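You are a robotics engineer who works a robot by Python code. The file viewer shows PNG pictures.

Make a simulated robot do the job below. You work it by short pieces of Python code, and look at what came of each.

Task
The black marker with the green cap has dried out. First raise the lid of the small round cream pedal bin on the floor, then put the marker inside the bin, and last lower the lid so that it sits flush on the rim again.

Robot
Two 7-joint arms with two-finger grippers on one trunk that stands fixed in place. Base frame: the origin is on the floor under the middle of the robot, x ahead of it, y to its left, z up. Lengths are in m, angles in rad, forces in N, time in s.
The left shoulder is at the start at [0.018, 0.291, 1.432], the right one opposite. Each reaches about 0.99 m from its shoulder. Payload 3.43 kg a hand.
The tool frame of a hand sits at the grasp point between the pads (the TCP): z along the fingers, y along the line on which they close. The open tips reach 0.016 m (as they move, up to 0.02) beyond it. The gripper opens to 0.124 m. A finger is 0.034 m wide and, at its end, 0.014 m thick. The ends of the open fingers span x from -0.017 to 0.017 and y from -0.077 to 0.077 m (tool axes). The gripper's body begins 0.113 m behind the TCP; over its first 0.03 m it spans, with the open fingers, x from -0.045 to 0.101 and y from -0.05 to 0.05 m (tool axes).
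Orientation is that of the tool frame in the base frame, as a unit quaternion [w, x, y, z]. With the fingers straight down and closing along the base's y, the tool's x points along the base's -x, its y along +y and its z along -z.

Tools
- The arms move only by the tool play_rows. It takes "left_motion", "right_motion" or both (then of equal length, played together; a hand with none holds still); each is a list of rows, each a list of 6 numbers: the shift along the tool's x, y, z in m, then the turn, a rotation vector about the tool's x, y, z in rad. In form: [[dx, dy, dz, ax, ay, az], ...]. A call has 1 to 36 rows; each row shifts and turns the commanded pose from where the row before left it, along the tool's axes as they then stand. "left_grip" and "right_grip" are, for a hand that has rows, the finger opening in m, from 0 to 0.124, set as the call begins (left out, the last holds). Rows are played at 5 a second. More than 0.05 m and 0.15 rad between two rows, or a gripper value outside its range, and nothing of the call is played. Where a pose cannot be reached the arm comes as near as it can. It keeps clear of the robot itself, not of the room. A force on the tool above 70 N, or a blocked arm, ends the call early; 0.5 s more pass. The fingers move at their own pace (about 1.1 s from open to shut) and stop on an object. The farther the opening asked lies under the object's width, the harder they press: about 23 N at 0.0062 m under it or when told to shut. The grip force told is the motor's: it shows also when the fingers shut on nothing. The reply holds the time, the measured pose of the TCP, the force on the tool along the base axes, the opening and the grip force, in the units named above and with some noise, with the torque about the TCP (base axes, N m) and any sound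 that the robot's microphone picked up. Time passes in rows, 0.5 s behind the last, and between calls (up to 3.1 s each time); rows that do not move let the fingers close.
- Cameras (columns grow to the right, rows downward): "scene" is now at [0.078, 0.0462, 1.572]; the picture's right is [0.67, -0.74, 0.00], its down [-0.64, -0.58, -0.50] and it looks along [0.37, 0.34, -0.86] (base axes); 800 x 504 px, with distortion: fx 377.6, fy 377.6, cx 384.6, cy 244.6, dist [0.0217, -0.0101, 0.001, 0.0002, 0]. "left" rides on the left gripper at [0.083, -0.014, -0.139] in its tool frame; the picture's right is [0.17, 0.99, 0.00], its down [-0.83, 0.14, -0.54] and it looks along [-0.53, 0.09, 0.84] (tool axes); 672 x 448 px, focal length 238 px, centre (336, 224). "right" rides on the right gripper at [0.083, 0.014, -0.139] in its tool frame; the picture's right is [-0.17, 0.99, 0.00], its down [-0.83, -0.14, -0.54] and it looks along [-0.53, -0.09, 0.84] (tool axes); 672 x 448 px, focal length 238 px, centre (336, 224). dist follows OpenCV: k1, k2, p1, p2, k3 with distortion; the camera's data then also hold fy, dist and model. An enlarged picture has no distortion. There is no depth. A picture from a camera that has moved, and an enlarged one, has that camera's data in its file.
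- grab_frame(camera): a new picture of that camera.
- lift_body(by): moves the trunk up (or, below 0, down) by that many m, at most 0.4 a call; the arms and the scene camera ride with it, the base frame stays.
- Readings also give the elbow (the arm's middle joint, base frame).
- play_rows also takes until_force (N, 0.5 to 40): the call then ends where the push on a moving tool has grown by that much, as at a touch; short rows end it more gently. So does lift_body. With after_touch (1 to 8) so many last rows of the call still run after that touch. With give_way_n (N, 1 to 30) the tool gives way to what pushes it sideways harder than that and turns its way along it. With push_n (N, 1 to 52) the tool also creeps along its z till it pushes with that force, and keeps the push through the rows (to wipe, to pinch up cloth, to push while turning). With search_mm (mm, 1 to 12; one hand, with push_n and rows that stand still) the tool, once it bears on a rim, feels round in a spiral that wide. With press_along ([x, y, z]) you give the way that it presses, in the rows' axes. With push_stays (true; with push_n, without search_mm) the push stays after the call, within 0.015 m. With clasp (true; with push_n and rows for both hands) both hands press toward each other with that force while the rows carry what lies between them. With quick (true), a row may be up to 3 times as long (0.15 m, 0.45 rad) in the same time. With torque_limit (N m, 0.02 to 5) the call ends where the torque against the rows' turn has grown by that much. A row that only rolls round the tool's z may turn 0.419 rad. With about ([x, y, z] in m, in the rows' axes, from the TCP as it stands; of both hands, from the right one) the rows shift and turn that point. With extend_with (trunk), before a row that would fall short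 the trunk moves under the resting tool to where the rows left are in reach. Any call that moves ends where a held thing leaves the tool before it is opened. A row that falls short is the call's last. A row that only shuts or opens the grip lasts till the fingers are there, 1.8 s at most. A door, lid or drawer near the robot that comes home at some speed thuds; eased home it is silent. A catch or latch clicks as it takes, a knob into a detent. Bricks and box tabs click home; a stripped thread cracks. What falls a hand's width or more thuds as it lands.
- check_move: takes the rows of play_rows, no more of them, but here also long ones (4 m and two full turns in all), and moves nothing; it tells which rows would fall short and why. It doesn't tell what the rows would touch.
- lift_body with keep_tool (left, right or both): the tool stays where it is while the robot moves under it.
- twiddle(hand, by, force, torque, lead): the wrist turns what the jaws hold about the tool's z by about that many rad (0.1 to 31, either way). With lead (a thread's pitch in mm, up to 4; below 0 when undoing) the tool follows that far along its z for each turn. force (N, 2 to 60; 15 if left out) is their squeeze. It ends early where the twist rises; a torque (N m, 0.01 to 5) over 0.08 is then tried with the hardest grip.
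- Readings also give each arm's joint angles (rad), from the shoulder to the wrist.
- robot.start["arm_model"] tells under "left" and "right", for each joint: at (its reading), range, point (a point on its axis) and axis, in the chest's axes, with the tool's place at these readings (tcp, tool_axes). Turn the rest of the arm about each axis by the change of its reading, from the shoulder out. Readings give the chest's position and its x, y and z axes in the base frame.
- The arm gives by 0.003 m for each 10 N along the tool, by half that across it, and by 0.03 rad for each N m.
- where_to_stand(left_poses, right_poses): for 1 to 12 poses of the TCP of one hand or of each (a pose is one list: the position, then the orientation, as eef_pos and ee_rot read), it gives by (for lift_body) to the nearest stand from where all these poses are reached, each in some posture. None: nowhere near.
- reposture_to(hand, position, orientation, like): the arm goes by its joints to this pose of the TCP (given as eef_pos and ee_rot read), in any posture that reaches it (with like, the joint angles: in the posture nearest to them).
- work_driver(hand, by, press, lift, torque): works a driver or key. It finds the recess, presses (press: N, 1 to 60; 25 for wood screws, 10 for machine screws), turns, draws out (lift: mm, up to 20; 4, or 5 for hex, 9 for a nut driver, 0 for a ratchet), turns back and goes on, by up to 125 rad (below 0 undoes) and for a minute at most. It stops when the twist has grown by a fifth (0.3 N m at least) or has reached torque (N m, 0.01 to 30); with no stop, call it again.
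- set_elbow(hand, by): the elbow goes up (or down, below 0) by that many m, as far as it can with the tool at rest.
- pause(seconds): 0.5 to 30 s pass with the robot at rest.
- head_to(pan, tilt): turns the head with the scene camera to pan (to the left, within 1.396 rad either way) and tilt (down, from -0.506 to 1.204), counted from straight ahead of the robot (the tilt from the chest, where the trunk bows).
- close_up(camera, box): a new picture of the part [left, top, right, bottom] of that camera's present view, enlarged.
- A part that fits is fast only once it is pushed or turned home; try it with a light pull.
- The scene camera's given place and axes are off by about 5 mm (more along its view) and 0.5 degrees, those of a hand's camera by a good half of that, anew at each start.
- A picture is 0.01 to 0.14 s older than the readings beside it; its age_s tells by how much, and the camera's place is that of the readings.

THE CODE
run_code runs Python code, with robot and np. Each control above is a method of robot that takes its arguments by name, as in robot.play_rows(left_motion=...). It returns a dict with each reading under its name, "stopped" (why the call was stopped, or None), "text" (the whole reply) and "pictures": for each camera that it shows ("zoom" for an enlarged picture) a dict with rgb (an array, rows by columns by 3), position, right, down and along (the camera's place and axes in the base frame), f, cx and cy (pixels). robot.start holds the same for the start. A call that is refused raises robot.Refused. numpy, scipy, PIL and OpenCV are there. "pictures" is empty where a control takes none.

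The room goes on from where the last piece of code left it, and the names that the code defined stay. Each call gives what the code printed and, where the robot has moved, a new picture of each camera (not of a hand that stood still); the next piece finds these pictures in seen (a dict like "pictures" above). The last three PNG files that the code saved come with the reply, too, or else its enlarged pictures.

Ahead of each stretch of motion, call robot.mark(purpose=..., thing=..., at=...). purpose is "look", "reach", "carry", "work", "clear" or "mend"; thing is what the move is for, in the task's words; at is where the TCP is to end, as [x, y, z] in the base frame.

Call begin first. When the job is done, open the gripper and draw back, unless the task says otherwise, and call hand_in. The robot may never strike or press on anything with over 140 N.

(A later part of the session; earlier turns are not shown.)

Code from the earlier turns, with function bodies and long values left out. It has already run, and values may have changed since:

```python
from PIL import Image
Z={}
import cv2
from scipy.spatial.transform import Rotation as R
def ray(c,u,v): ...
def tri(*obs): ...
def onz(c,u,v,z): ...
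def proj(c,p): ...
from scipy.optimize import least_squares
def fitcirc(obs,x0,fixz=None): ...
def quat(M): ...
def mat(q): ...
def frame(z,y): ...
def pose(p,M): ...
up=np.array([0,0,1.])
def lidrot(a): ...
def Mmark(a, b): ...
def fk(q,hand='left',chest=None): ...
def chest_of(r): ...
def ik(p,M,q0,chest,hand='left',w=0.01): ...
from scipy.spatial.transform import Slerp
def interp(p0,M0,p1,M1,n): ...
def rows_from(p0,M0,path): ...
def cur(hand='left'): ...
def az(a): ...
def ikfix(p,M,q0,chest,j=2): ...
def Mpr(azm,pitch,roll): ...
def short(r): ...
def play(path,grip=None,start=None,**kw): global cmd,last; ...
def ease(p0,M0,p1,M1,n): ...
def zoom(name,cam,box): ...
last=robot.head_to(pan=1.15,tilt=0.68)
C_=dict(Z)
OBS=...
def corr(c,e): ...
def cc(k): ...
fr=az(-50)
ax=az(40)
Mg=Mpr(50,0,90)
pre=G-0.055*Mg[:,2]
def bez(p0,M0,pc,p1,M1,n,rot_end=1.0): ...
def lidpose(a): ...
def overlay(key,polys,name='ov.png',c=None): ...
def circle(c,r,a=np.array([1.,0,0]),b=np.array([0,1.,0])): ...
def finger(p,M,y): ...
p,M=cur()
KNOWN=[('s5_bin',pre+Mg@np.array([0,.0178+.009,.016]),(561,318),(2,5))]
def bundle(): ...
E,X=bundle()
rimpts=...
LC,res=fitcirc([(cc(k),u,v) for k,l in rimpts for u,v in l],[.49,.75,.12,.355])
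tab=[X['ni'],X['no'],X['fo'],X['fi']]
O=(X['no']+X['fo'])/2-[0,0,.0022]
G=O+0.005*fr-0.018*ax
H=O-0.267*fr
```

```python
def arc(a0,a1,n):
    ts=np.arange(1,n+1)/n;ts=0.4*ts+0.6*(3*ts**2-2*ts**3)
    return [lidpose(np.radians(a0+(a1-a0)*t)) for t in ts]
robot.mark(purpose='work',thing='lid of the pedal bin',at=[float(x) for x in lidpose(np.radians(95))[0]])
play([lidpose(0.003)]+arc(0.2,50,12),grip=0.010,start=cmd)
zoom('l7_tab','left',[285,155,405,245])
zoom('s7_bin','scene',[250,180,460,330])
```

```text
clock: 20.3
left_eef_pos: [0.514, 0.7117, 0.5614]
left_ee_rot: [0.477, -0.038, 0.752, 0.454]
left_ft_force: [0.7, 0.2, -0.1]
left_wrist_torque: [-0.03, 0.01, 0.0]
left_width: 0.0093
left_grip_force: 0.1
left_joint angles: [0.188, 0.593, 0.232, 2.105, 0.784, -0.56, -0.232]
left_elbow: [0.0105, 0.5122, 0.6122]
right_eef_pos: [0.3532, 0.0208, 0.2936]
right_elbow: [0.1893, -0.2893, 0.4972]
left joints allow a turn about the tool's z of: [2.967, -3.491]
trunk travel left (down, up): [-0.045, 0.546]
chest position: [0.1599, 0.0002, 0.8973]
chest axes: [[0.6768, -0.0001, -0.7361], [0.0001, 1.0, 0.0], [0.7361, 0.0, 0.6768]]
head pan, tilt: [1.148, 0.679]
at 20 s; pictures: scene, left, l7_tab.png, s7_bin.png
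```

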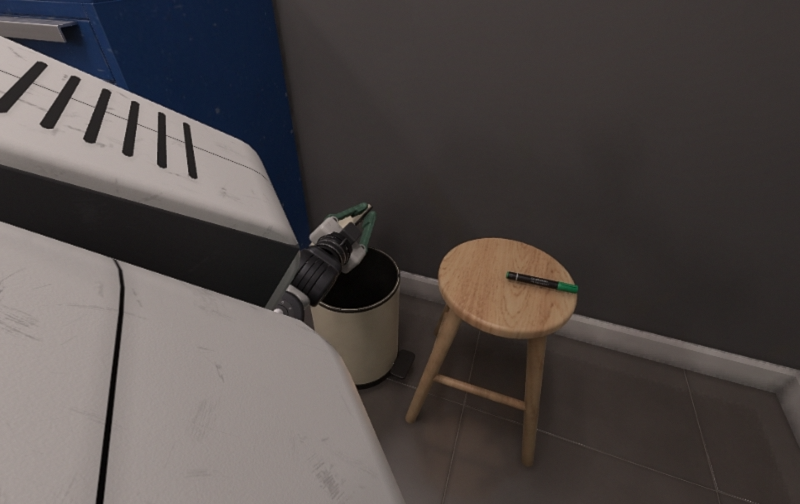

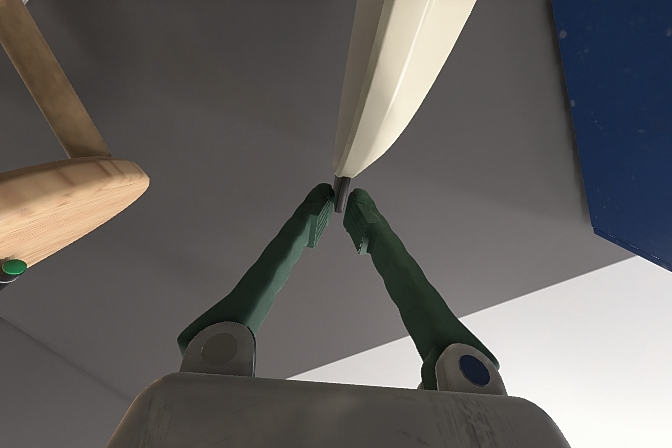

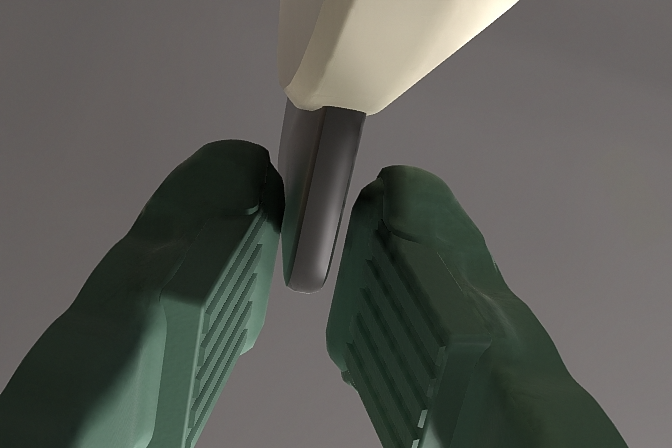

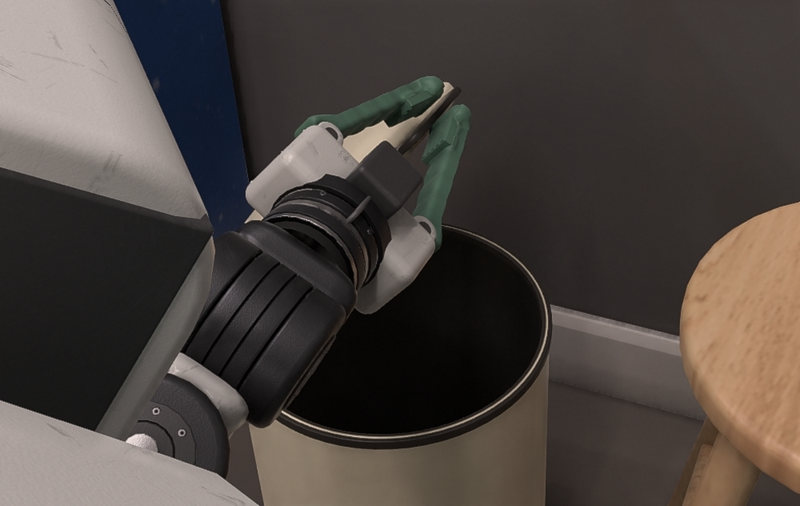

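```python
H=H+0.002*fr-0.003*up
play(arc(50,86,9),start=cmd)
zoom('l8_tab','left',[285,155,405,245])
zoom('s8_bin','scene',[250,150,460,330])
```

```text
clock: 22.7
left_eef_pos: [0.4138, 0.8324, 0.6183]
left_ee_rot: [0.594, -0.24, 0.729, 0.243]
left_ft_force: [-0.1, 0.4, 0.2]
left_wrist_torque: [0.01, 0.0, 0.0]
left_width: 0.0093
left_grip_force: 0.0
left_joint angles: [-0.33, 0.641, 0.852, 2.021, 0.248, -0.325, 1.038]
left_elbow: [-0.0863, 0.5404, 0.745]
right_eef_pos: [0.3532, 0.0209, 0.2936]
right_elbow: [0.1893, -0.2893, 0.4972]
left joints allow a turn about the tool's z of: [4.363, -2.269]
trunk travel left (down, up): [-0.045, 0.546]
chest position: [0.16, 0.0002, 0.897]
chest axes: [[0.6767, 0.0001, -0.7362], [0.0, 1.0, 0.0], [0.7362, 0.0, 0.6767]]
head pan, tilt: [1.148, 0.679]
at 23 s; pictures: scene, left, l8_tab.png, s8_bin.png
```

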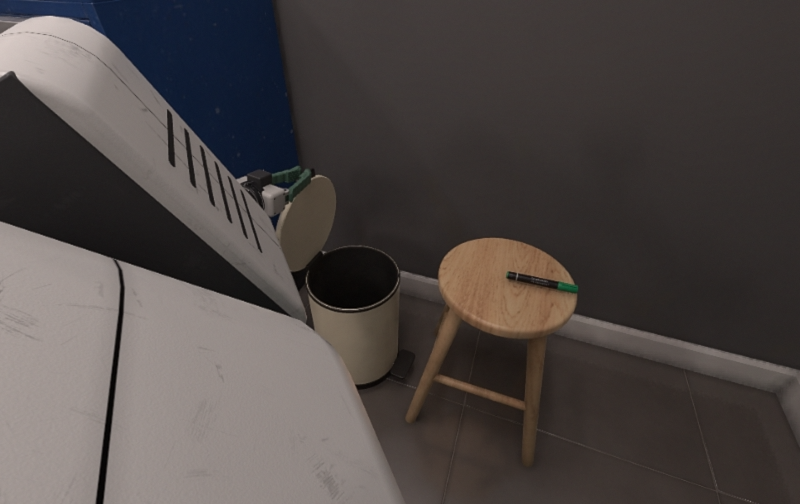

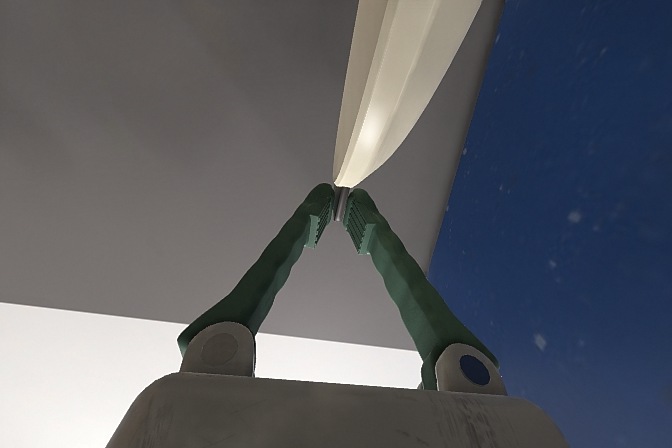

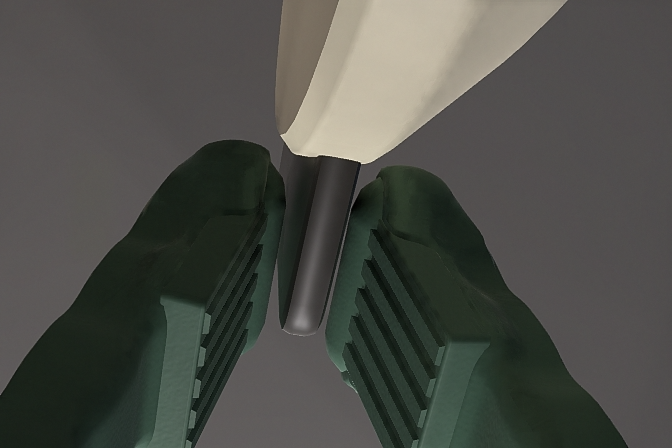

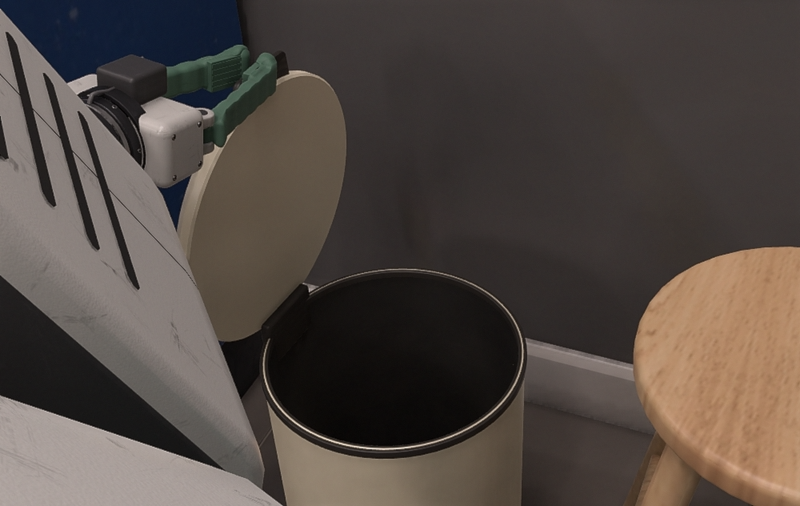

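```python
print(cmd[0],last['left_eef_pos'])
pts=[]
for k,uv in [('l6_tab',(353,132)),('l7_tab',(344,108)),('l8_tab',(339,158))]:
    o,d=ray(cc(k),*uv)
    t=((X['ni']-o)@ax)/(d@ax);p=o+t*d;pts.append(p);print(k,p,(p-H)@fr,(p-H)[2],np.hypot((p-H)@fr,(p-H)[2]))
for k,l in [('s7_bin',[(547,320),(525,377),(470,418),(400,436),(340,432),(290,414),(500,248),(455,228)]),('s8_bin',[(524,355),(505,406),(455,438),(400,448),(340,441),(290,412),(264,360),(330,284),(400,270),(470,286),(510,320)])]:
    print(fitcirc([(cc(k),u,v) for u,v in l],[.49,.75,.12],fixz=.349))
```

```text
[0.4134 0.8326 0.6187] [0.4138, 0.8324, 0.6183]
l6_tab [0.5439 0.6464 0.3534] 0.2403199114222068 0.004361121603819074 0.24035947912994948
l7_tab [0.4881 0.7129 0.535 ] 0.15358744156678913 0.18600216738773168 0.24121755425334537
l8_tab [0.3981 0.8202 0.5945] 0.013489950582184943 0.2455266471897527 0.24589695656301053
(array([0.4952, 0.758 , 0.1183]), array([ 0.0002, -0.0002,  0.0002,  0.0004, -0.0003, -0.0001, -0.0007,
        0.0005]))
(array([0.4951, 0.756 , 0.1181]), array([ 0.0007,  0.0037,  0.0024, -0.0008, -0.0023, -0.0032,  0.0021,
        0.0025,  0.0007, -0.0027, -0.0031]))
at 23 s; pictures: none, as the robot has not moved
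```

```python
H=H-0.007*fr-0.002*up
path=[lidpose(np.radians(a)) for a in np.arange(86,100.1,2)]
play(path,start=cmd,until_force=2.0)
def lidang(p):
    a=np.array(p)-H;b=G-H
    return np.degrees(np.arctan2(a[2],a@fr)-np.arctan2(b[2],b@fr))
print(lidang(last['left_eef_pos']),last['stopped'])
zoom('l9_tab','left',[285,155,405,245])
zoom('s9_bin','scene',[250,150,460,330])
```

```text
clock: 25.4
left_eef_pos: [0.3857, 0.8675, 0.6227]
left_ee_rot: [0.613, -0.279, 0.713, 0.197]
left_ft_force: [1.1, 1.0, 0.2]
left_wrist_torque: [0.01, -0.03, -0.03]
left_width: 0.0097
left_grip_force: 0.6
left_joint angles: [-0.375, 0.63, 0.935, 1.92, 0.178, -0.183, 1.239]
left_elbow: [-0.093, 0.5389, 0.758]
right_eef_pos: [0.3532, 0.0208, 0.2935]
right_elbow: [0.1893, -0.2893, 0.4972]
left joints allow a turn about the tool's z of: [4.538, -2.269]
trunk travel left (down, up): [-0.045, 0.546]
chest position: [0.1601, 0.0002, 0.8969]
chest axes: [[0.6766, 0.0, -0.7363], [0.0, 1.0, 0.0], [0.7363, 0.0, 0.6766]]
head pan, tilt: [1.148, 0.679]
stopped in row 6 (left hand): the force on the tool changed by as much as was asked; the commanded pose now lies on the row's line, as far along as the tool got
93.46804558550642 stopped in row 6 (left hand): the force on the tool changed by as much as was asked; the commanded pose now lies on the row's line, as far along as the tool got
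at 25 s; pictures: scene, left, l9_tab.png, s9_bin.png
```

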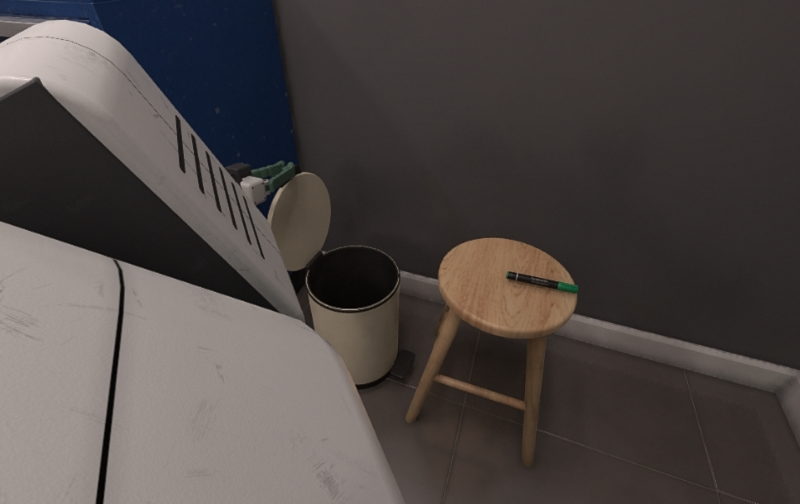

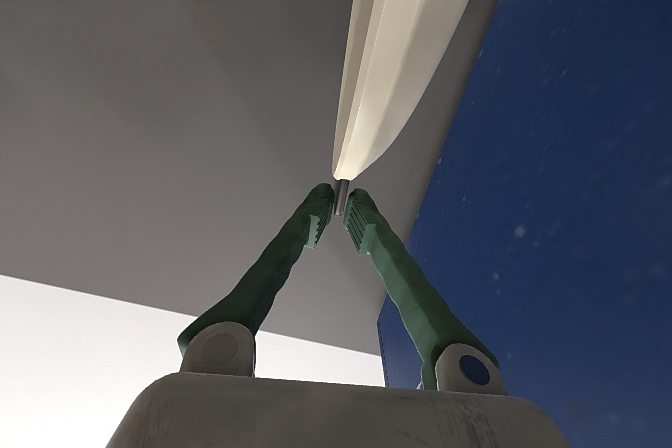

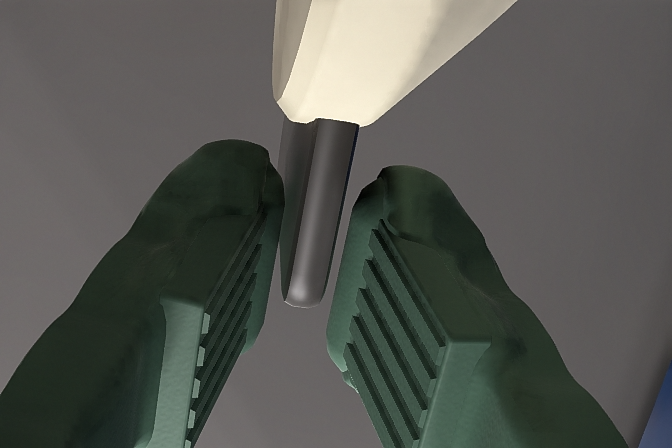

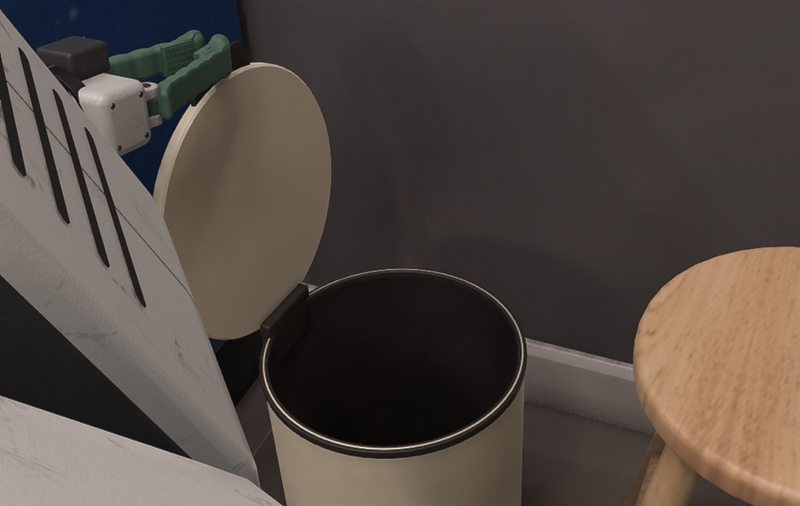

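```python
last=robot.pause(seconds=0.8);short(last)
print(np.array(last['left_ft_force'])@fr,np.array(last['left_ft_force'])@ax)
zoom('l9b_tab','left',[285,155,405,245])
```

```text
clock: 26.2
left_eef_pos: [0.3854, 0.8671, 0.6227]
left_ee_rot: [0.615, -0.28, 0.711, 0.193]
left_ft_force: [0.2, 1.2, 0.4]
left_mean force: [0.2, -0.59, -0.18]
left_wrist_torque: [-0.04, 0.0, 0.0]
left_width: 0.0091
left_grip_force: 0.6
left_joint angles: [-0.372, 0.627, 0.934, 1.918, 0.18, -0.178, 1.243]
left_elbow: [-0.0986, 0.5374, 0.7576]
right_eef_pos: [0.3533, 0.0209, 0.2936]
right_elbow: [0.1893, -0.2893, 0.4972]
trunk travel left (down, up): [-0.045, 0.546]
chest position: [0.16, 0.0002, 0.8969]
chest axes: [[0.6767, 0.0, -0.7363], [0.0, 1.0, 0.0], [0.7363, 0.0, 0.6767]]
head pan, tilt: [1.148, 0.679]
-0.7906958098054657 0.9245540202476427
at 26 s; pictures: scene, l9b_tab.png
```

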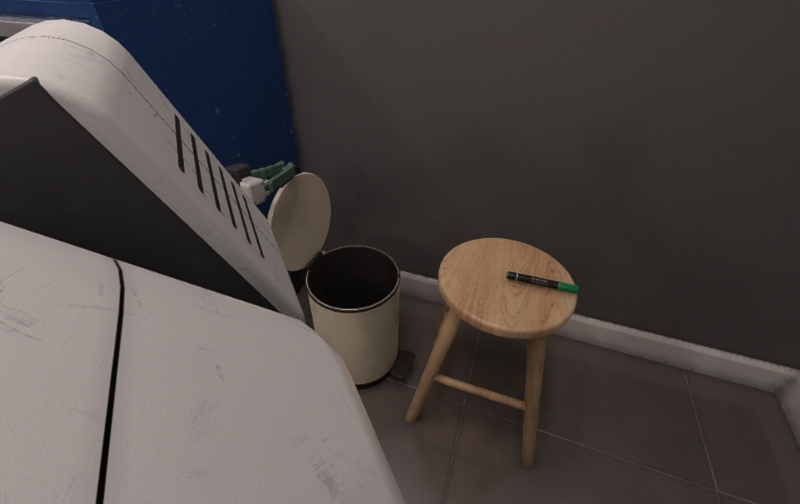

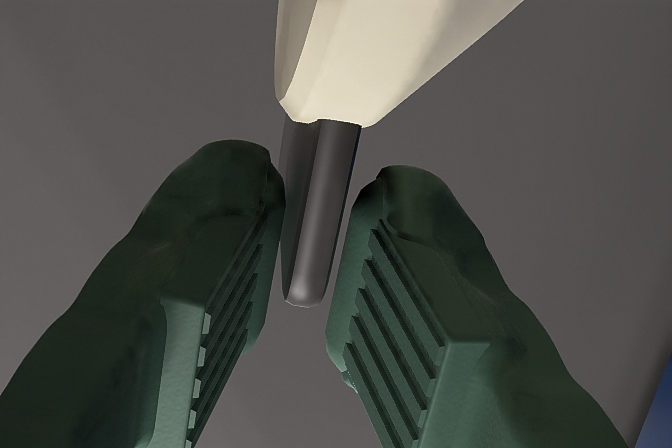

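```python
p,M=lidpose(np.radians(93))
robot.mark(purpose='clear',thing='lid of the pedal bin',at=[float(x) for x in p])
play([(p,M),(p,M)],grip=0.045)
zoom('l10_tab','left',[255,115,435,255])
```

```text
clock: 26.9
left_eef_pos: [0.3861, 0.8654, 0.6225]
left_ee_rot: [0.608, -0.281, 0.715, 0.201]
left_ft_force: [0.0, -0.1, 0.8]
left_wrist_torque: [0.0, 0.02, -0.02]
left_width: 0.0451
left_grip_force: 0.0
left_joint angles: [-0.375, 0.628, 0.934, 1.934, 0.18, -0.208, 1.229]
left_elbow: [-0.0899, 0.5388, 0.7586]
right_eef_pos: [0.3533, 0.0208, 0.2936]
right_elbow: [0.1893, -0.2893, 0.4972]
left joints allow a turn about the tool's z of: [4.538, -2.269]
trunk travel left (down, up): [-0.045, 0.546]
chest position: [0.16, 0.0002, 0.8969]
chest axes: [[0.6767, 0.0, -0.7363], [0.0, 1.0, 0.0], [0.7363, 0.0, 0.6767]]
head pan, tilt: [1.148, 0.679]
at 27 s; pictures: scene, left, l10_tab.png
```

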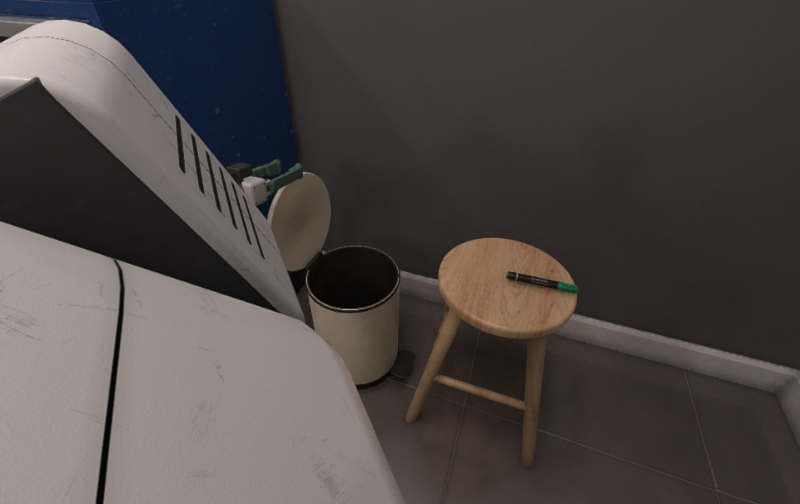

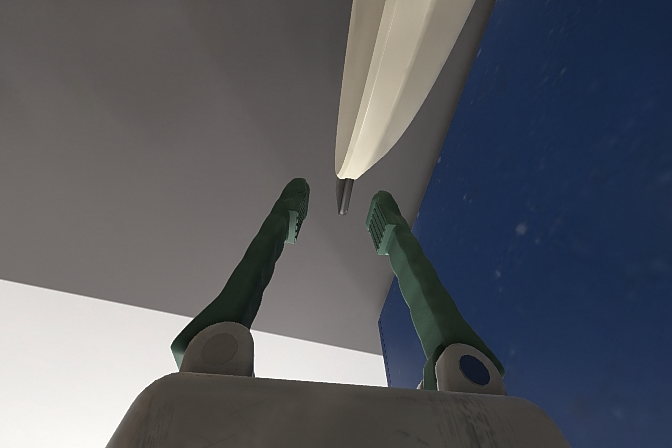

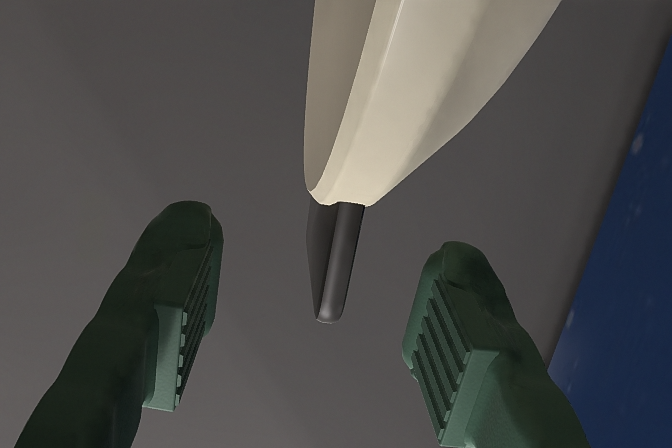

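```python
zoom('l10b_tab','left',[255,115,435,255])
OBS['capend']=dict(l_st=(160,366),r_st=(130,400),s_st=(623,223),s2_mk=(622,133),s3_mk=(589,177),s4_mk=(612,299))
Bc,e=tri(*[(cc(k),*uv) for k,uv in OBS['capend'].items()]);print(Bc,e)
md=Bc-X['tail'];print(np.linalg.norm(md),md);md[2]=0;md/=np.linalg.norm(md);mn=np.array([-md[1],md[0],0]);print(np.degrees(np.arctan2(md[1],md[0])))
MC=(Bc+X['tail'])/2;print(MC)
OPEN=(cmd[0].copy(),cmd[1].copy())
from scipy.interpolate import CubicSpline
def spline(ps,M0,M1,n,r0=0.,r1=1.):
    ps=np.array(ps);d=np.r_[0,np.cumsum(np.linalg.norm(np.diff(ps,axis=0),axis=1)**.5)]
    cs=CubicSpline(d,ps,bc_type='natural');u=np.linspace(0,d[-1],500);P=cs(u)
    sl_=np.r_[0,np.cumsum(np.linalg.norm(np.diff(P,axis=0),axis=1))];sl_/=sl_[-1]
    ts=np.arange(1,n+1)/n;ts=0.4*ts+0.6*(3*ts**2-2*ts**3)
    sl=Slerp([0,1],R.from_matrix([M0,M1]))
    return [(cs(np.interp(t,sl_,u)),sl(np.clip((t-r0)/(r1-r0),0,1)).as_matrix()) for t in ts]
def stats(start,path):
    rw=np.array(rows_from(*start,path));print('max step',np.linalg.norm(rw[:,:3],axis=1).max(),np.linalg.norm(rw[:,3:],axis=1).max())
BC=np.array([.495,.758,.349])
for a,b in [(0,0),(5,3),(8,5)]:
    Mk=Mmark(a,b);gp=MC-0.010*Mk[:,2];hov=gp-0.07*Mk[:,2]
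    p0,M0=OPEN
    pathB=spline([p0,p0-0.04*ax+0.04*up,np.array([.60,.64,.65]),hov],M0,Mk,20,0.1,0.95)
    stats(OPEN,pathB)
    Mb=frame(-up,ax)
    more=[(gp,Mk),(hov,Mk),(BC+0.015*fr+[0,0,.17],Mb)]+[(BC+0.015*fr+[0,0,z],Mb) for z in (0,-.05,-.1,-.15,-.2,-.25)]
    print(a,b,robot.check_move(left_motion=rows_from(p0,M0,pathB+more))['text'])
```

```text
[0.8637 0.4104 0.4601] [0.0001233466677234896, 0.0006063370048653576, 0.0007935591424609044, 0.0006852218067899817, 0.0004212262298460652, 0.0005988735618536603]
0.1398515087430455 [ 0.1001 -0.0976  0.0024]
-44.28159154644916
[0.8137 0.4592 0.4589]
max step 0.04431088322908575 0.14962577863132764
0 0 left hand would fall short: row 19, 20, 21, 22, 27, 28, 29 (row 19: joint 2, 5 at its end (1 is at the shoulder); short by 0.017 m and 0.017 rad; no clear posture reaches the last pose from here; with extend_with the robot looks for a place from which the rows are in reach)
max step 0.04389517348181046 0.14387161642596466
5 3 left hand would fall short: row 27, 28, 29 (row 27: joint 1 at its end (1 is at the shoulder); short by 0.009 m and 0.0 rad; no clear posture reaches the last pose from here; with extend_with the robot looks for a place from which the rows are in reach)
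max step 0.043661430448005245 0.14047971115120392
8 5 left hand would fall short: row 27, 28, 29 (row 27: joint 1 at its end (1 is at the shoulder); short by 0.01 m and 0.0 rad; no clear posture reaches the last pose from here; with extend_with the robot looks for a place from which the rows are in reach)
at 27 s; pictures: scene, l10b_tab.png
```

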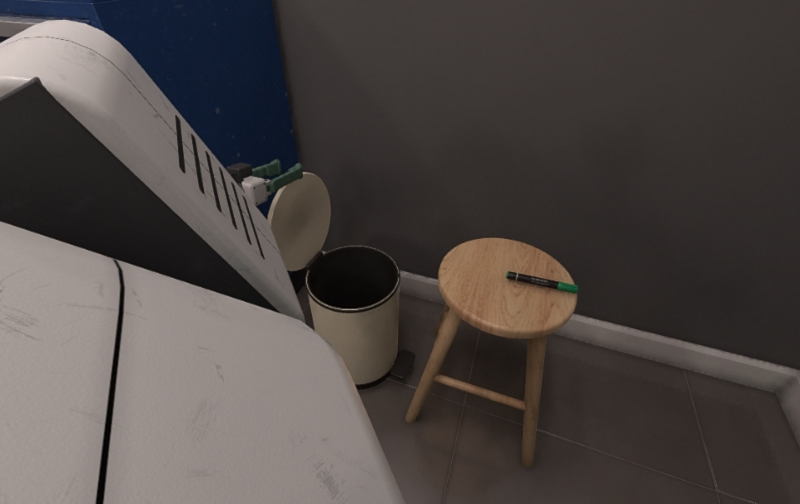

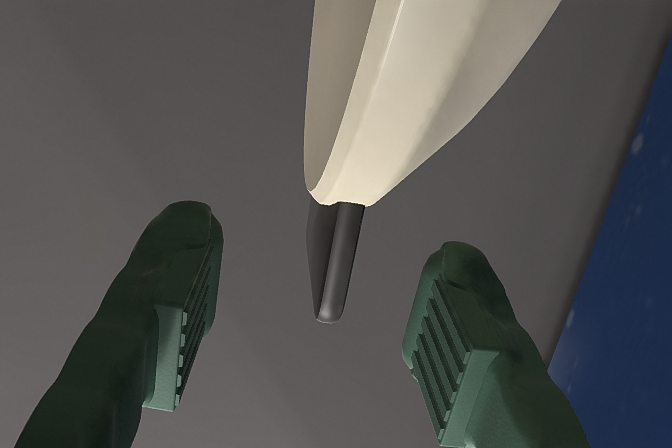

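```python
def handpts(w):
    P=[]
    def box(x0,x1,y0,y1,z0,z1):
        for x in np.linspace(x0,x1,5):
            for y in np.linspace(y0,y1,5):
                for z in np.linspace(z0,z1,6): P.append((x,y,z))
    box(-.017,.017,w/2,w/2+.016,-.04,.02);box(-.017,.017,-w/2-.016,-w/2,-.04,.02)
    box(-.017,.017,w/2,.06,-.113,-.04);box(-.017,.017,-.06,-w/2,-.113,-.04)
    box(-.05,.05,-.06,.06,-.25,-.113);box(.05,.12,-.04,.015,-.17,-.113)
    return np.array(P)
def lidclear(path,w,ang=93.5):
    Rl=lidrot(np.radians(ang));out=[]
    for p,M in path:
        W=p+handpts(w)@M.T;Lc=(W-H)@Rl+H   # back into the closed lid's frame
        dr=np.linalg.norm(Lc[:,:2]-BC[:2],axis=1)-.125;dz=np.abs(Lc[:,2]-.362)-.013
        d1=np.hypot(np.maximum(dr,0),np.maximum(dz,0))
        q=np.abs(np.stack([(Lc-O)@fr+.012,(Lc-O)@ax,Lc[:,2]-O[2]],1))-[.012,.034,.003]
        d2=np.linalg.norm(np.maximum(q,0),axis=1)
        out.append(min(d1.min(),d2.min()))
    return np.round(out,3)
Mk=Mmark(7,4);gp=MC-0.010*Mk[:,2];hov=gp-0.06*Mk[:,2]
p0,M0=OPEN
pathB=spline([p0,p0-0.04*ax+0.04*up,np.array([.60,.64,.65]),hov],M0,Mk,21,0.1,0.95)
stats(OPEN,pathB);cl=lidclear([OPEN]+pathB,.045);print(cl)
t=robot.check_move(left_motion=rows_from(p0,M0,pathB))['text'];print(t)
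if cl[2:].min()>0.015 and 'every' in t:
    robot.mark(purpose='reach',thing='black marker with the green cap',at=[float(x) for x in gp])
    play(pathB,start=OPEN)
    zoom('l11_mk','left',[225,70,465,290])
```

```text
max step 0.042072634350700376 0.13528312193723357
[0.002 0.013 0.017 0.03  0.034 0.044 0.07  0.096 0.123 0.143 0.163 0.186
 0.212 0.24  0.268 0.299 0.33  0.36  0.388 0.412 0.429 0.441]
every row is in reach
clock: 31.4
left_eef_pos: [0.805, 0.4616, 0.5286]
left_ee_rot: [0.065, 0.375, 0.925, 0.008]
left_ft_force: [0.4, 0.0, -0.5]
left_wrist_torque: [0.0, -0.01, -0.01]
left_width: 0.0451
left_grip_force: 0.1
left_joint angles: [-0.658, 2.459, 1.223, 1.023, -1.22, 0.197, 1.178]
left_elbow: [0.4944, 0.5087, 0.9004]
right_eef_pos: [0.3533, 0.0208, 0.2936]
right_elbow: [0.19, -0.2923, 0.4969]
left joints allow a turn about the tool's z of: [4.538, -1.92]
trunk travel left (down, up): [-0.045, 0.546]
chest position: [0.161, 0.0003, 0.8985]
chest axes: [[0.6769, 0.0, -0.7361], [0.0, 1.0, 0.0], [0.7361, 0.0, 0.6769]]
head pan, tilt: [1.148, 0.679]
at 31 s; pictures: scene, left, l11_mk.png
```

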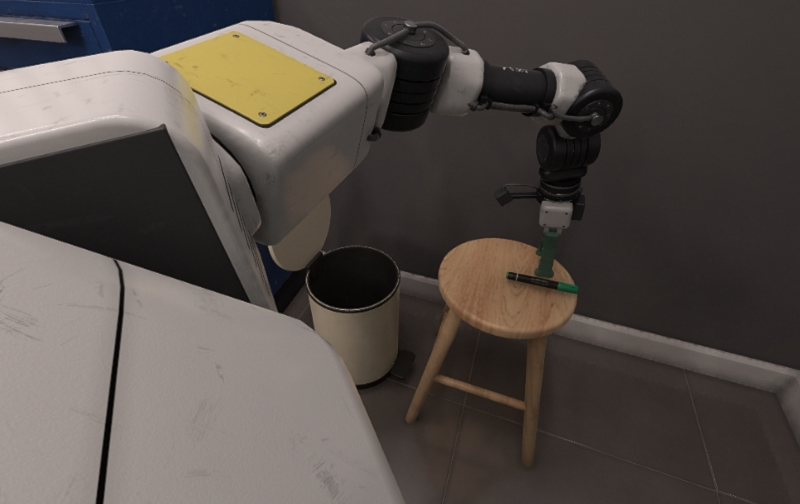

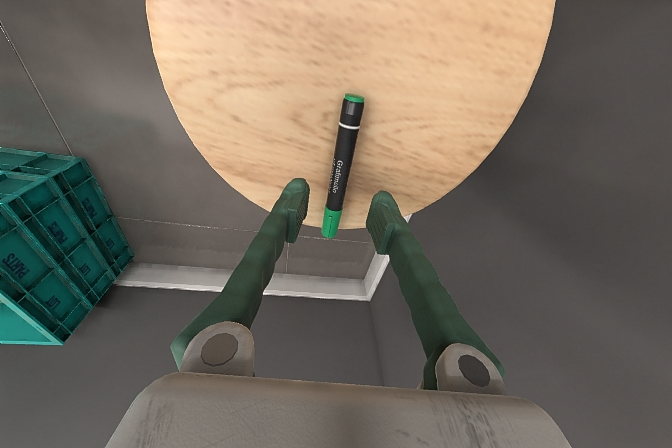

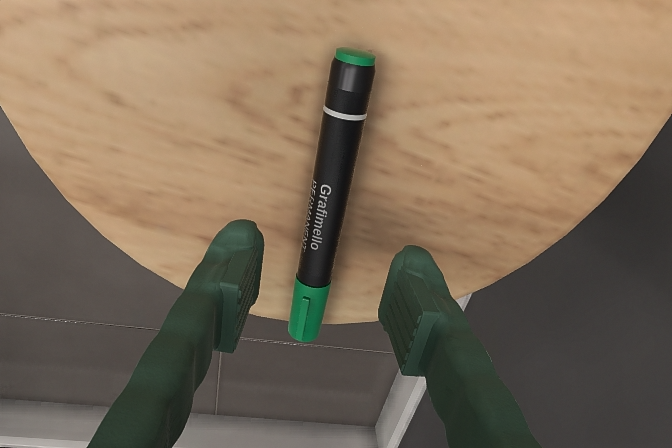

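```python
C_.update(Z)
print(proj(cc('l11_mk'),X['tail']),proj(cc('l11_mk'),X['G']),proj(cc('l11_mk'),Bc))
OBS['tail']['l11_mk']=(356,53);OBS['G']['l11_mk']=(326,189);OBS['capend']['l11_mk']=(303,333)
OBS['ni']['l6_tab']=(374,134)
E,X=bundle()
MC=(X['capend']+X['tail'])/2;md2=X['capend']-X['tail'];print(MC,np.degrees(np.arctan2(md2[1],md2[0])))
c=cc('l11_mk');print('diam',np.linalg.norm(onz(c,323,108,MC[2])-onz(c,366,116,MC[2])))
print(Mk.T@(MC-hov))
```

```text
[351.1044  52.3112] [320.5434 188.3325] [297.5935 333.5116]
rms 0.5764055185505039 1.9572774415270306
{'s': array([-0.0029, -0.0008,  0.0081, -0.0005,  0.0016, -0.0105]), 'l': array([-0.0057,  0.0033,  0.0064, -0.0031,  0.0013, -0.0009]), 'r': array([-0.0069, -0.001 , -0.0004,  0.0007,  0.0012,  0.0066])}
tail [0.7649 0.5088 0.4572]
G [0.7995 0.471  0.4655]
T [0.8192 0.4454 0.4615]
P [0.7964 0.4672 0.461 ]
no [0.5632 0.6303 0.3559]
fo [0.6153 0.674  0.3552]
ni [0.5445 0.6467 0.3552]
fi [0.6017 0.6926 0.3598]
x1 [0.2779 0.0567 0.0001]
x2 [ 1.1279  0.0574 -0.    ]
cor [1.5533 0.1441 0.095 ]
hf [0.4416 0.8791 0.3577]
hn [0.3908 0.8399 0.3547]
capend [0.8664 0.4118 0.4581]
[0.8156 0.4603 0.4576] -43.674174885175
diam 0.017583125930883462
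[-0.0005  0.002   0.0715]
at 31 s; pictures: none, as the robot has not moved
```

```python
gp=MC-0.0115*Mk[:,2]
robot.mark(purpose='reach',thing='black marker with the green cap',at=[float(x) for x in gp])
play(ease(hov,Mk,gp,Mk,6),start=cmd,grip=0.036)
if last['stopped'] is None and np.linalg.norm(last['left_ft_force'])<8:
    play([(gp,Mk)]*3,start=cmd,grip=0.010)
zoom('l12_mk','left',[225,90,465,310])
zoom('s12_mk','scene',[485,230,605,320])
```

```text
clock: 32.9
left_eef_pos: [0.8146, 0.4613, 0.4692]
left_ee_rot: [0.065, 0.375, 0.925, 0.008]
left_ft_force: [-0.4, 0.5, 3.9]
left_wrist_torque: [-0.01, 0.12, -0.04]
left_width: 0.0363
left_grip_force: 0.1
left_joint angles: [-0.756, 2.524, 1.183, 0.897, -1.115, 0.227, 1.148]
left_elbow: [0.5055, 0.4896, 0.8697]
right_eef_pos: [0.3532, 0.0208, 0.2937]
right_elbow: [0.19, -0.2923, 0.4969]
left joints allow a turn about the tool's z of: [4.363, -2.094]
trunk travel left (down, up): [-0.045, 0.546]
chest position: [0.1607, 0.0003, 0.8986]
chest axes: [[0.6772, 0.0001, -0.7358], [0.0, 1.0, 0.0001], [0.7358, 0.0, 0.6772]]
head pan, tilt: [1.148, 0.679]
clock: 34.3
left_eef_pos: [0.8147, 0.4612, 0.4692]
left_ee_rot: [0.068, 0.376, 0.924, 0.007]
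left_ft_force: [0.2, 0.1, 0.2]
left_mean force: [-0.14, 0.15, 1.44]
left_wrist_torque: [0.0, 0.03, -0.05]
left_width: 0.0174
left_grip_force: 23.2
left_joint angles: [-0.759, 2.517, 1.187, 0.908, -1.108, 0.22, 1.152]
left_elbow: [0.5042, 0.4921, 0.867]
right_eef_pos: [0.3532, 0.0208, 0.2936]
right_elbow: [0.19, -0.2923, 0.4969]
left joints allow a turn about the tool's z of: [4.363, -2.094]
trunk travel left (down, up): [-0.045, 0.546]
chest position: [0.1609, 0.0003, 0.8985]
chest axes: [[0.677, 0.0, -0.736], [0.0, 1.0, 0.0], [0.736, 0.0, 0.677]]
head pan, tilt: [1.148, 0.679]
at 34 s; pictures: scene, left, l12_mk.png, s12_mk.png
```

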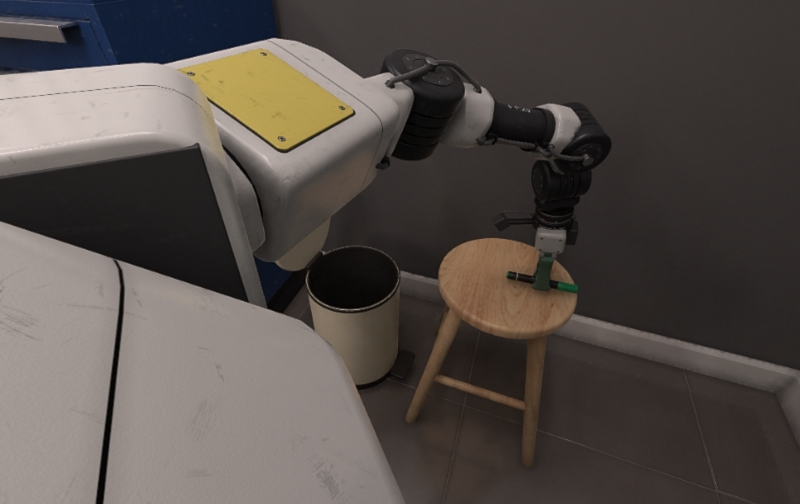

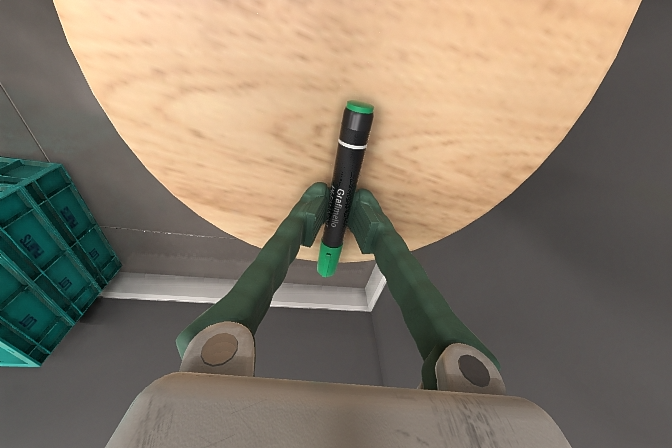

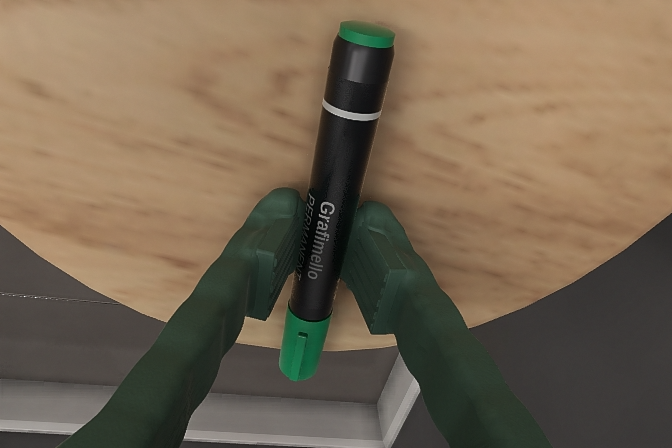

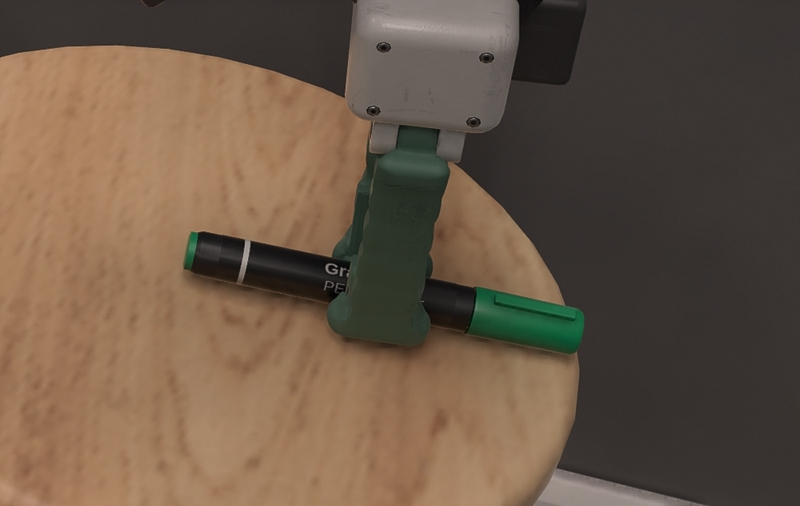

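```python
Mb=frame(-up+0.05*az(50),az(80))
top=BC+0.012*fr+[0,0,.07];deep=top.copy();deep[2]=.245
pathC=spline([gp,gp+np.array([-.018,.012,.045]),np.array([.62,.645,.53]),top+np.array([.012,-.012,.045]),top],Mk,Mb,17,0.12,0.9)
pathD=ease(top,Mb,deep,Mb,8)
stats((gp,Mk),pathC+pathD)
print(lidclear(pathC+pathD,.02))
print(robot.check_move(left_motion=rows_from(gp,Mk,pathC+pathD))['text'])
def armclear(path,q,ang=93.5):
    Rl=lidrot(np.radians(ang));ch=chest_of(last)
    for p,M in path:
        q,e=ik(p,M,q,ch);J=fk(q,chest=ch)[2]
        W=np.array([a+(b-a)*t for a,b in zip(J[1:6],J[2:7]) for t in np.linspace(0,1,10)])
        Lc=(W-H)@Rl+H
        dr=np.linalg.norm(Lc[:,:2]-BC[:2],axis=1)-.14;dz=np.abs(Lc[:,2]-.362)-.013
        print(np.round(p,3),np.round(q,2),round(e,3),np.round(J[3],2),round(np.hypot(np.maximum(dr,0),np.maximum(dz,0)).min(),3))
    return q
q=armclear(pathC+pathD,np.array(last['left_joint angles']))
```

```text
max step 0.038861644491972505 0.06004540367957704
[0.441 0.436 0.419 0.393 0.363 0.33  0.296 0.261 0.226 0.191 0.159 0.129
 0.102 0.082 0.067 0.059 0.055 0.054 0.053 0.051 0.05  0.048 0.046 0.046
 0.046]
every row is in reach
[0.812 0.461 0.484] [-0.73  2.49  1.2   0.97 -1.13  0.2   1.17] 0.0 [0.5  0.5  0.88] 0.453
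[0.805 0.465 0.503] [-0.69  2.45  1.2   1.03 -1.16  0.19  1.18] 0.0 [0.49 0.51 0.89] 0.45
[0.79  0.478 0.519] [-0.66  2.39  1.21  1.11 -1.19  0.17  1.19] 0.0 [0.48 0.53 0.9 ] 0.439
[0.77  0.497 0.528] [-0.63  2.32  1.22  1.18 -1.21  0.15  1.23] 0.0 [0.46 0.55 0.9 ] 0.424
[0.747 0.52  0.535] [-0.61  2.25  1.22  1.25 -1.24  0.13  1.26] 0.0 [0.44 0.57 0.91] 0.409
[0.722 0.545 0.538] [-0.59  2.17  1.22  1.31 -1.26  0.11  1.29] 0.0 [0.41 0.59 0.91] 0.393
[0.696 0.571 0.539] [-0.58  2.09  1.22  1.36 -1.28  0.09  1.32] 0.0 [0.39 0.61 0.91] 0.379
[0.668 0.598 0.538] [-0.57  2.01  1.22  1.4  -1.3   0.08  1.33] 0.0 [0.36 0.63 0.91] 0.367
[0.641 0.625 0.534] [-0.56  1.94  1.21  1.43 -1.31  0.06  1.34] 0.0 [0.34 0.64 0.9 ] 0.352
[0.613 0.651 0.528] [-0.56  1.87  1.2   1.44 -1.32  0.05  1.34] 0.0 [0.32 0.65 0.9 ] 0.317
[0.586 0.676 0.519] [-0.56  1.8   1.19  1.45 -1.32  0.03  1.34] 0.0 [0.29 0.66 0.89] 0.282
[0.561 0.698 0.506] [-0.58  1.75  1.18  1.44 -1.3   0.03  1.34] 0.0 [0.27 0.66 0.89] 0.248
[0.539 0.716 0.491] [-0.6   1.71  1.17  1.43 -1.27  0.02  1.34] 0.0 [0.26 0.67 0.88] 0.218
[0.521 0.731 0.473] [-0.63  1.69  1.14  1.41 -1.23  0.03  1.35] 0.0 [0.25 0.67 0.88] 0.193
[0.509 0.741 0.453] [-0.67  1.68  1.12  1.39 -1.16  0.04  1.34] 0.0 [0.25 0.67 0.87] 0.175
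[0.505 0.746 0.434] [-0.71  1.69  1.09  1.36 -1.1   0.06  1.33] 0.0 [0.25 0.67 0.87] 0.166
[0.503 0.749 0.419] [-0.75  1.7   1.08  1.34 -1.05  0.07  1.33] 0.0 [0.25 0.67 0.87] 0.162
[0.503 0.749 0.404] [-0.78  1.72  1.06  1.33 -1.    0.08  1.34] 0.0 [0.26 0.67 0.86] 0.161
[0.503 0.749 0.384] [-0.84  1.75  1.04  1.3  -0.93  0.1   1.36] 0.0 [0.27 0.66 0.86] 0.16
[0.503 0.749 0.359] [-0.91  1.79  1.03  1.26 -0.85  0.13  1.38] 0.0 [0.28 0.66 0.85] 0.158
[0.503 0.749 0.332] [-0.98  1.84  1.01  1.2  -0.77  0.16  1.4 ] 0.0 [0.29 0.66 0.84] 0.156
[0.503 0.749 0.305] [-1.06  1.89  1.01  1.14 -0.69  0.19  1.43] 0.0 [0.31 0.65 0.82] 0.155
[0.503 0.749 0.28 ] [-1.14  1.94  1.01  1.08 -0.63  0.22  1.45] 0.0 [0.32 0.64 0.8 ] 0.153
[0.503 0.749 0.26 ] [-1.15  2.    0.91  1.02 -0.53  0.27  1.52] 0.0 [0.33 0.63 0.79] 0.152
[0.503 0.749 0.245] [-1.15  2.05  0.81  0.98 -0.44  0.31  1.59] 0.0 [0.35 0.62 0.79] 0.151
at 34 s; pictures: scene
```

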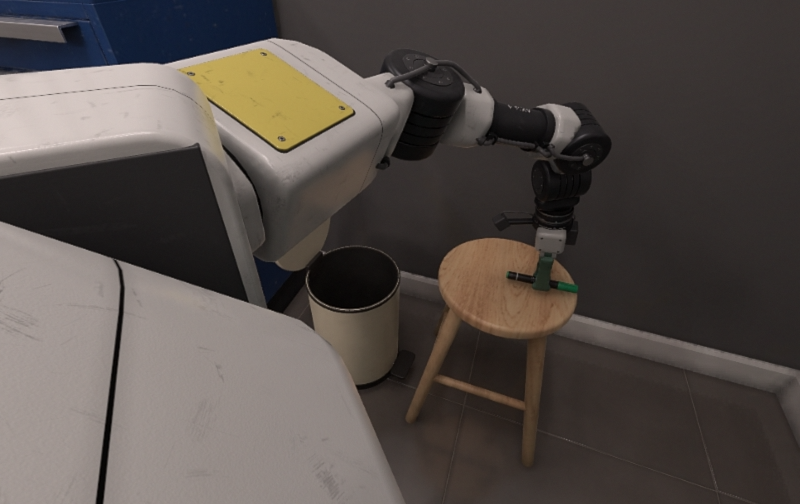

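```python
robot.mark(purpose='carry',thing='black marker with the green cap',at=[float(x) for x in deep])
play(pathC,start=(gp,Mk))
def bright(c,name,g=.45): Image.fromarray(np.clip((c['rgb']/255.)**g*255,0,255).astype(np.uint8)).save(name)
bright(robot.grab_frame(camera='left')['pictures']['left'],'in.png')
```

```text
clock: 38.2
left_eef_pos: [0.5019, 0.7501, 0.4194]
left_ee_rot: [0.01, 0.084, 0.996, 0.019]
left_ft_force: [0.0, 0.0, -0.1]
left_wrist_torque: [0.0, -0.01, -0.02]
left_width: 0.0174
left_grip_force: 22.8
left_joint angles: [-0.632, 1.721, 0.932, 1.337, -1.031, 0.099, 1.351]
left_elbow: [0.2571, 0.6675, 0.8747]
right_eef_pos: [0.3532, 0.0208, 0.2937]
right_elbow: [0.1905, -0.2945, 0.4975]
left joints allow a turn about the tool's z of: [5.411, -1.571]
trunk travel left (down, up): [-0.045, 0.546]
chest position: [0.1602, 0.0004, 0.8972]
chest axes: [[0.6768, 0.0001, -0.7362], [-0.0001, 1.0, 0.0001], [0.7362, 0.0, 0.6768]]
head pan, tilt: [1.148, 0.679]
at 38 s; pictures: scene, left, in.png
```

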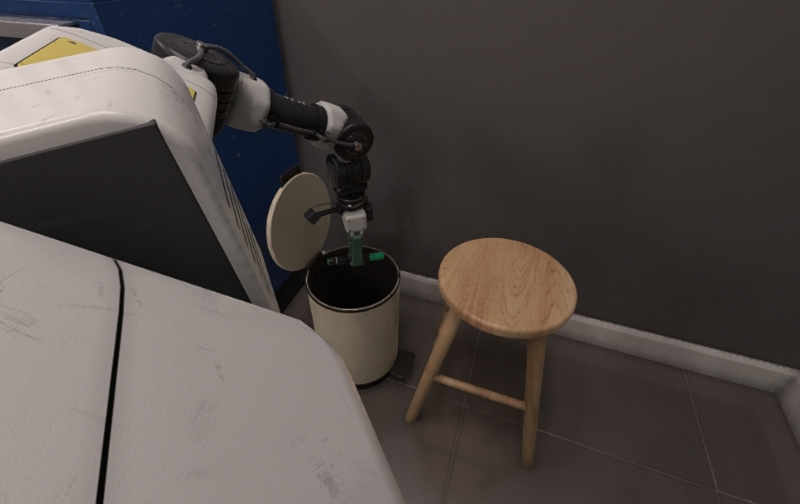

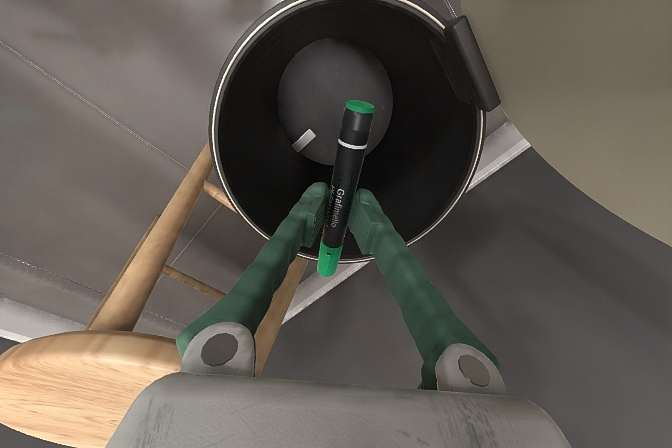

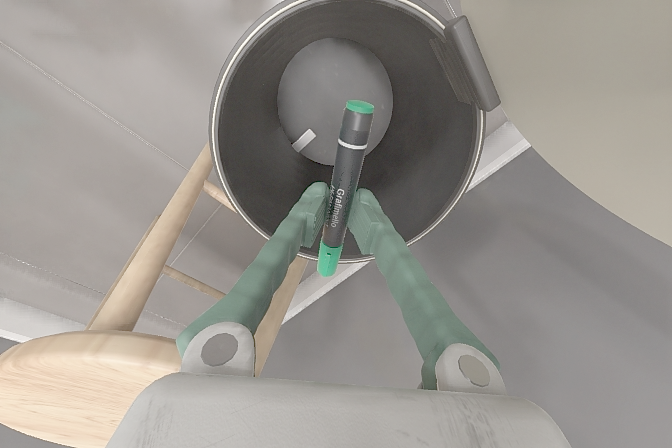

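```python
play(pathD,start=cmd)
if last['stopped'] is None and np.linalg.norm(last['left_ft_force'])<4:
    robot.mark(purpose='clear',thing='black marker with the green cap',at=[float(x) for x in top])
    play([(deep,Mb)]*2,start=cmd,grip=0.045)
    zoom('l13','left',[225,40,465,260])
```

```text
clock: 40.2
left_eef_pos: [0.502, 0.747, 0.2452]
left_ee_rot: [0.011, 0.084, 0.996, 0.019]
left_ft_force: [0.0, 0.2, 0.4]
left_wrist_torque: [0.01, 0.01, 0.01]
left_width: 0.0174
left_grip_force: 23.1
left_joint angles: [-1.065, 2.077, 0.613, 1.007, -0.337, 0.337, 1.703]
left_elbow: [0.3558, 0.6178, 0.7956]
right_eef_pos: [0.3532, 0.0208, 0.2936]
right_elbow: [0.1885, -0.2891, 0.4965]
left joints allow a turn about the tool's z of: [5.934, -1.396]
trunk travel left (down, up): [-0.045, 0.546]
chest position: [0.1607, 0.0006, 0.8961]
chest axes: [[0.6764, 0.0, -0.7365], [0.0, 1.0, 0.0], [0.7365, 0.0, 0.6764]]
head pan, tilt: [1.148, 0.679]
clock: 41.1
left_eef_pos: [0.5019, 0.7471, 0.2454]
left_ee_rot: [0.011, 0.084, 0.996, 0.019]
left_ft_force: [0.5, 0.2, -0.5]
left_mean force: [-0.24, 0.1, 0.02]
left_wrist_torque: [-0.01, -0.04, -0.01]
left_width: 0.0443
left_grip_force: 0.1
left_joint angles: [-1.065, 2.077, 0.614, 1.007, -0.339, 0.337, 1.703]
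left_elbow: [0.3558, 0.6178, 0.7956]
right_eef_pos: [0.3532, 0.0209, 0.2936]
right_elbow: [0.1885, -0.2891, 0.4965]
left joints allow a turn about the tool's z of: [5.934, -1.396]
trunk travel left (down, up): [-0.045, 0.546]
chest position: [0.1606, 0.0006, 0.8962]
chest axes: [[0.6765, 0.0, -0.7365], [0.0, 1.0, 0.0], [0.7365, 0.0, 0.6765]]
head pan, tilt: [1.148, 0.679]
heard: thud
at 41 s; pictures: scene, left, l13.png
```

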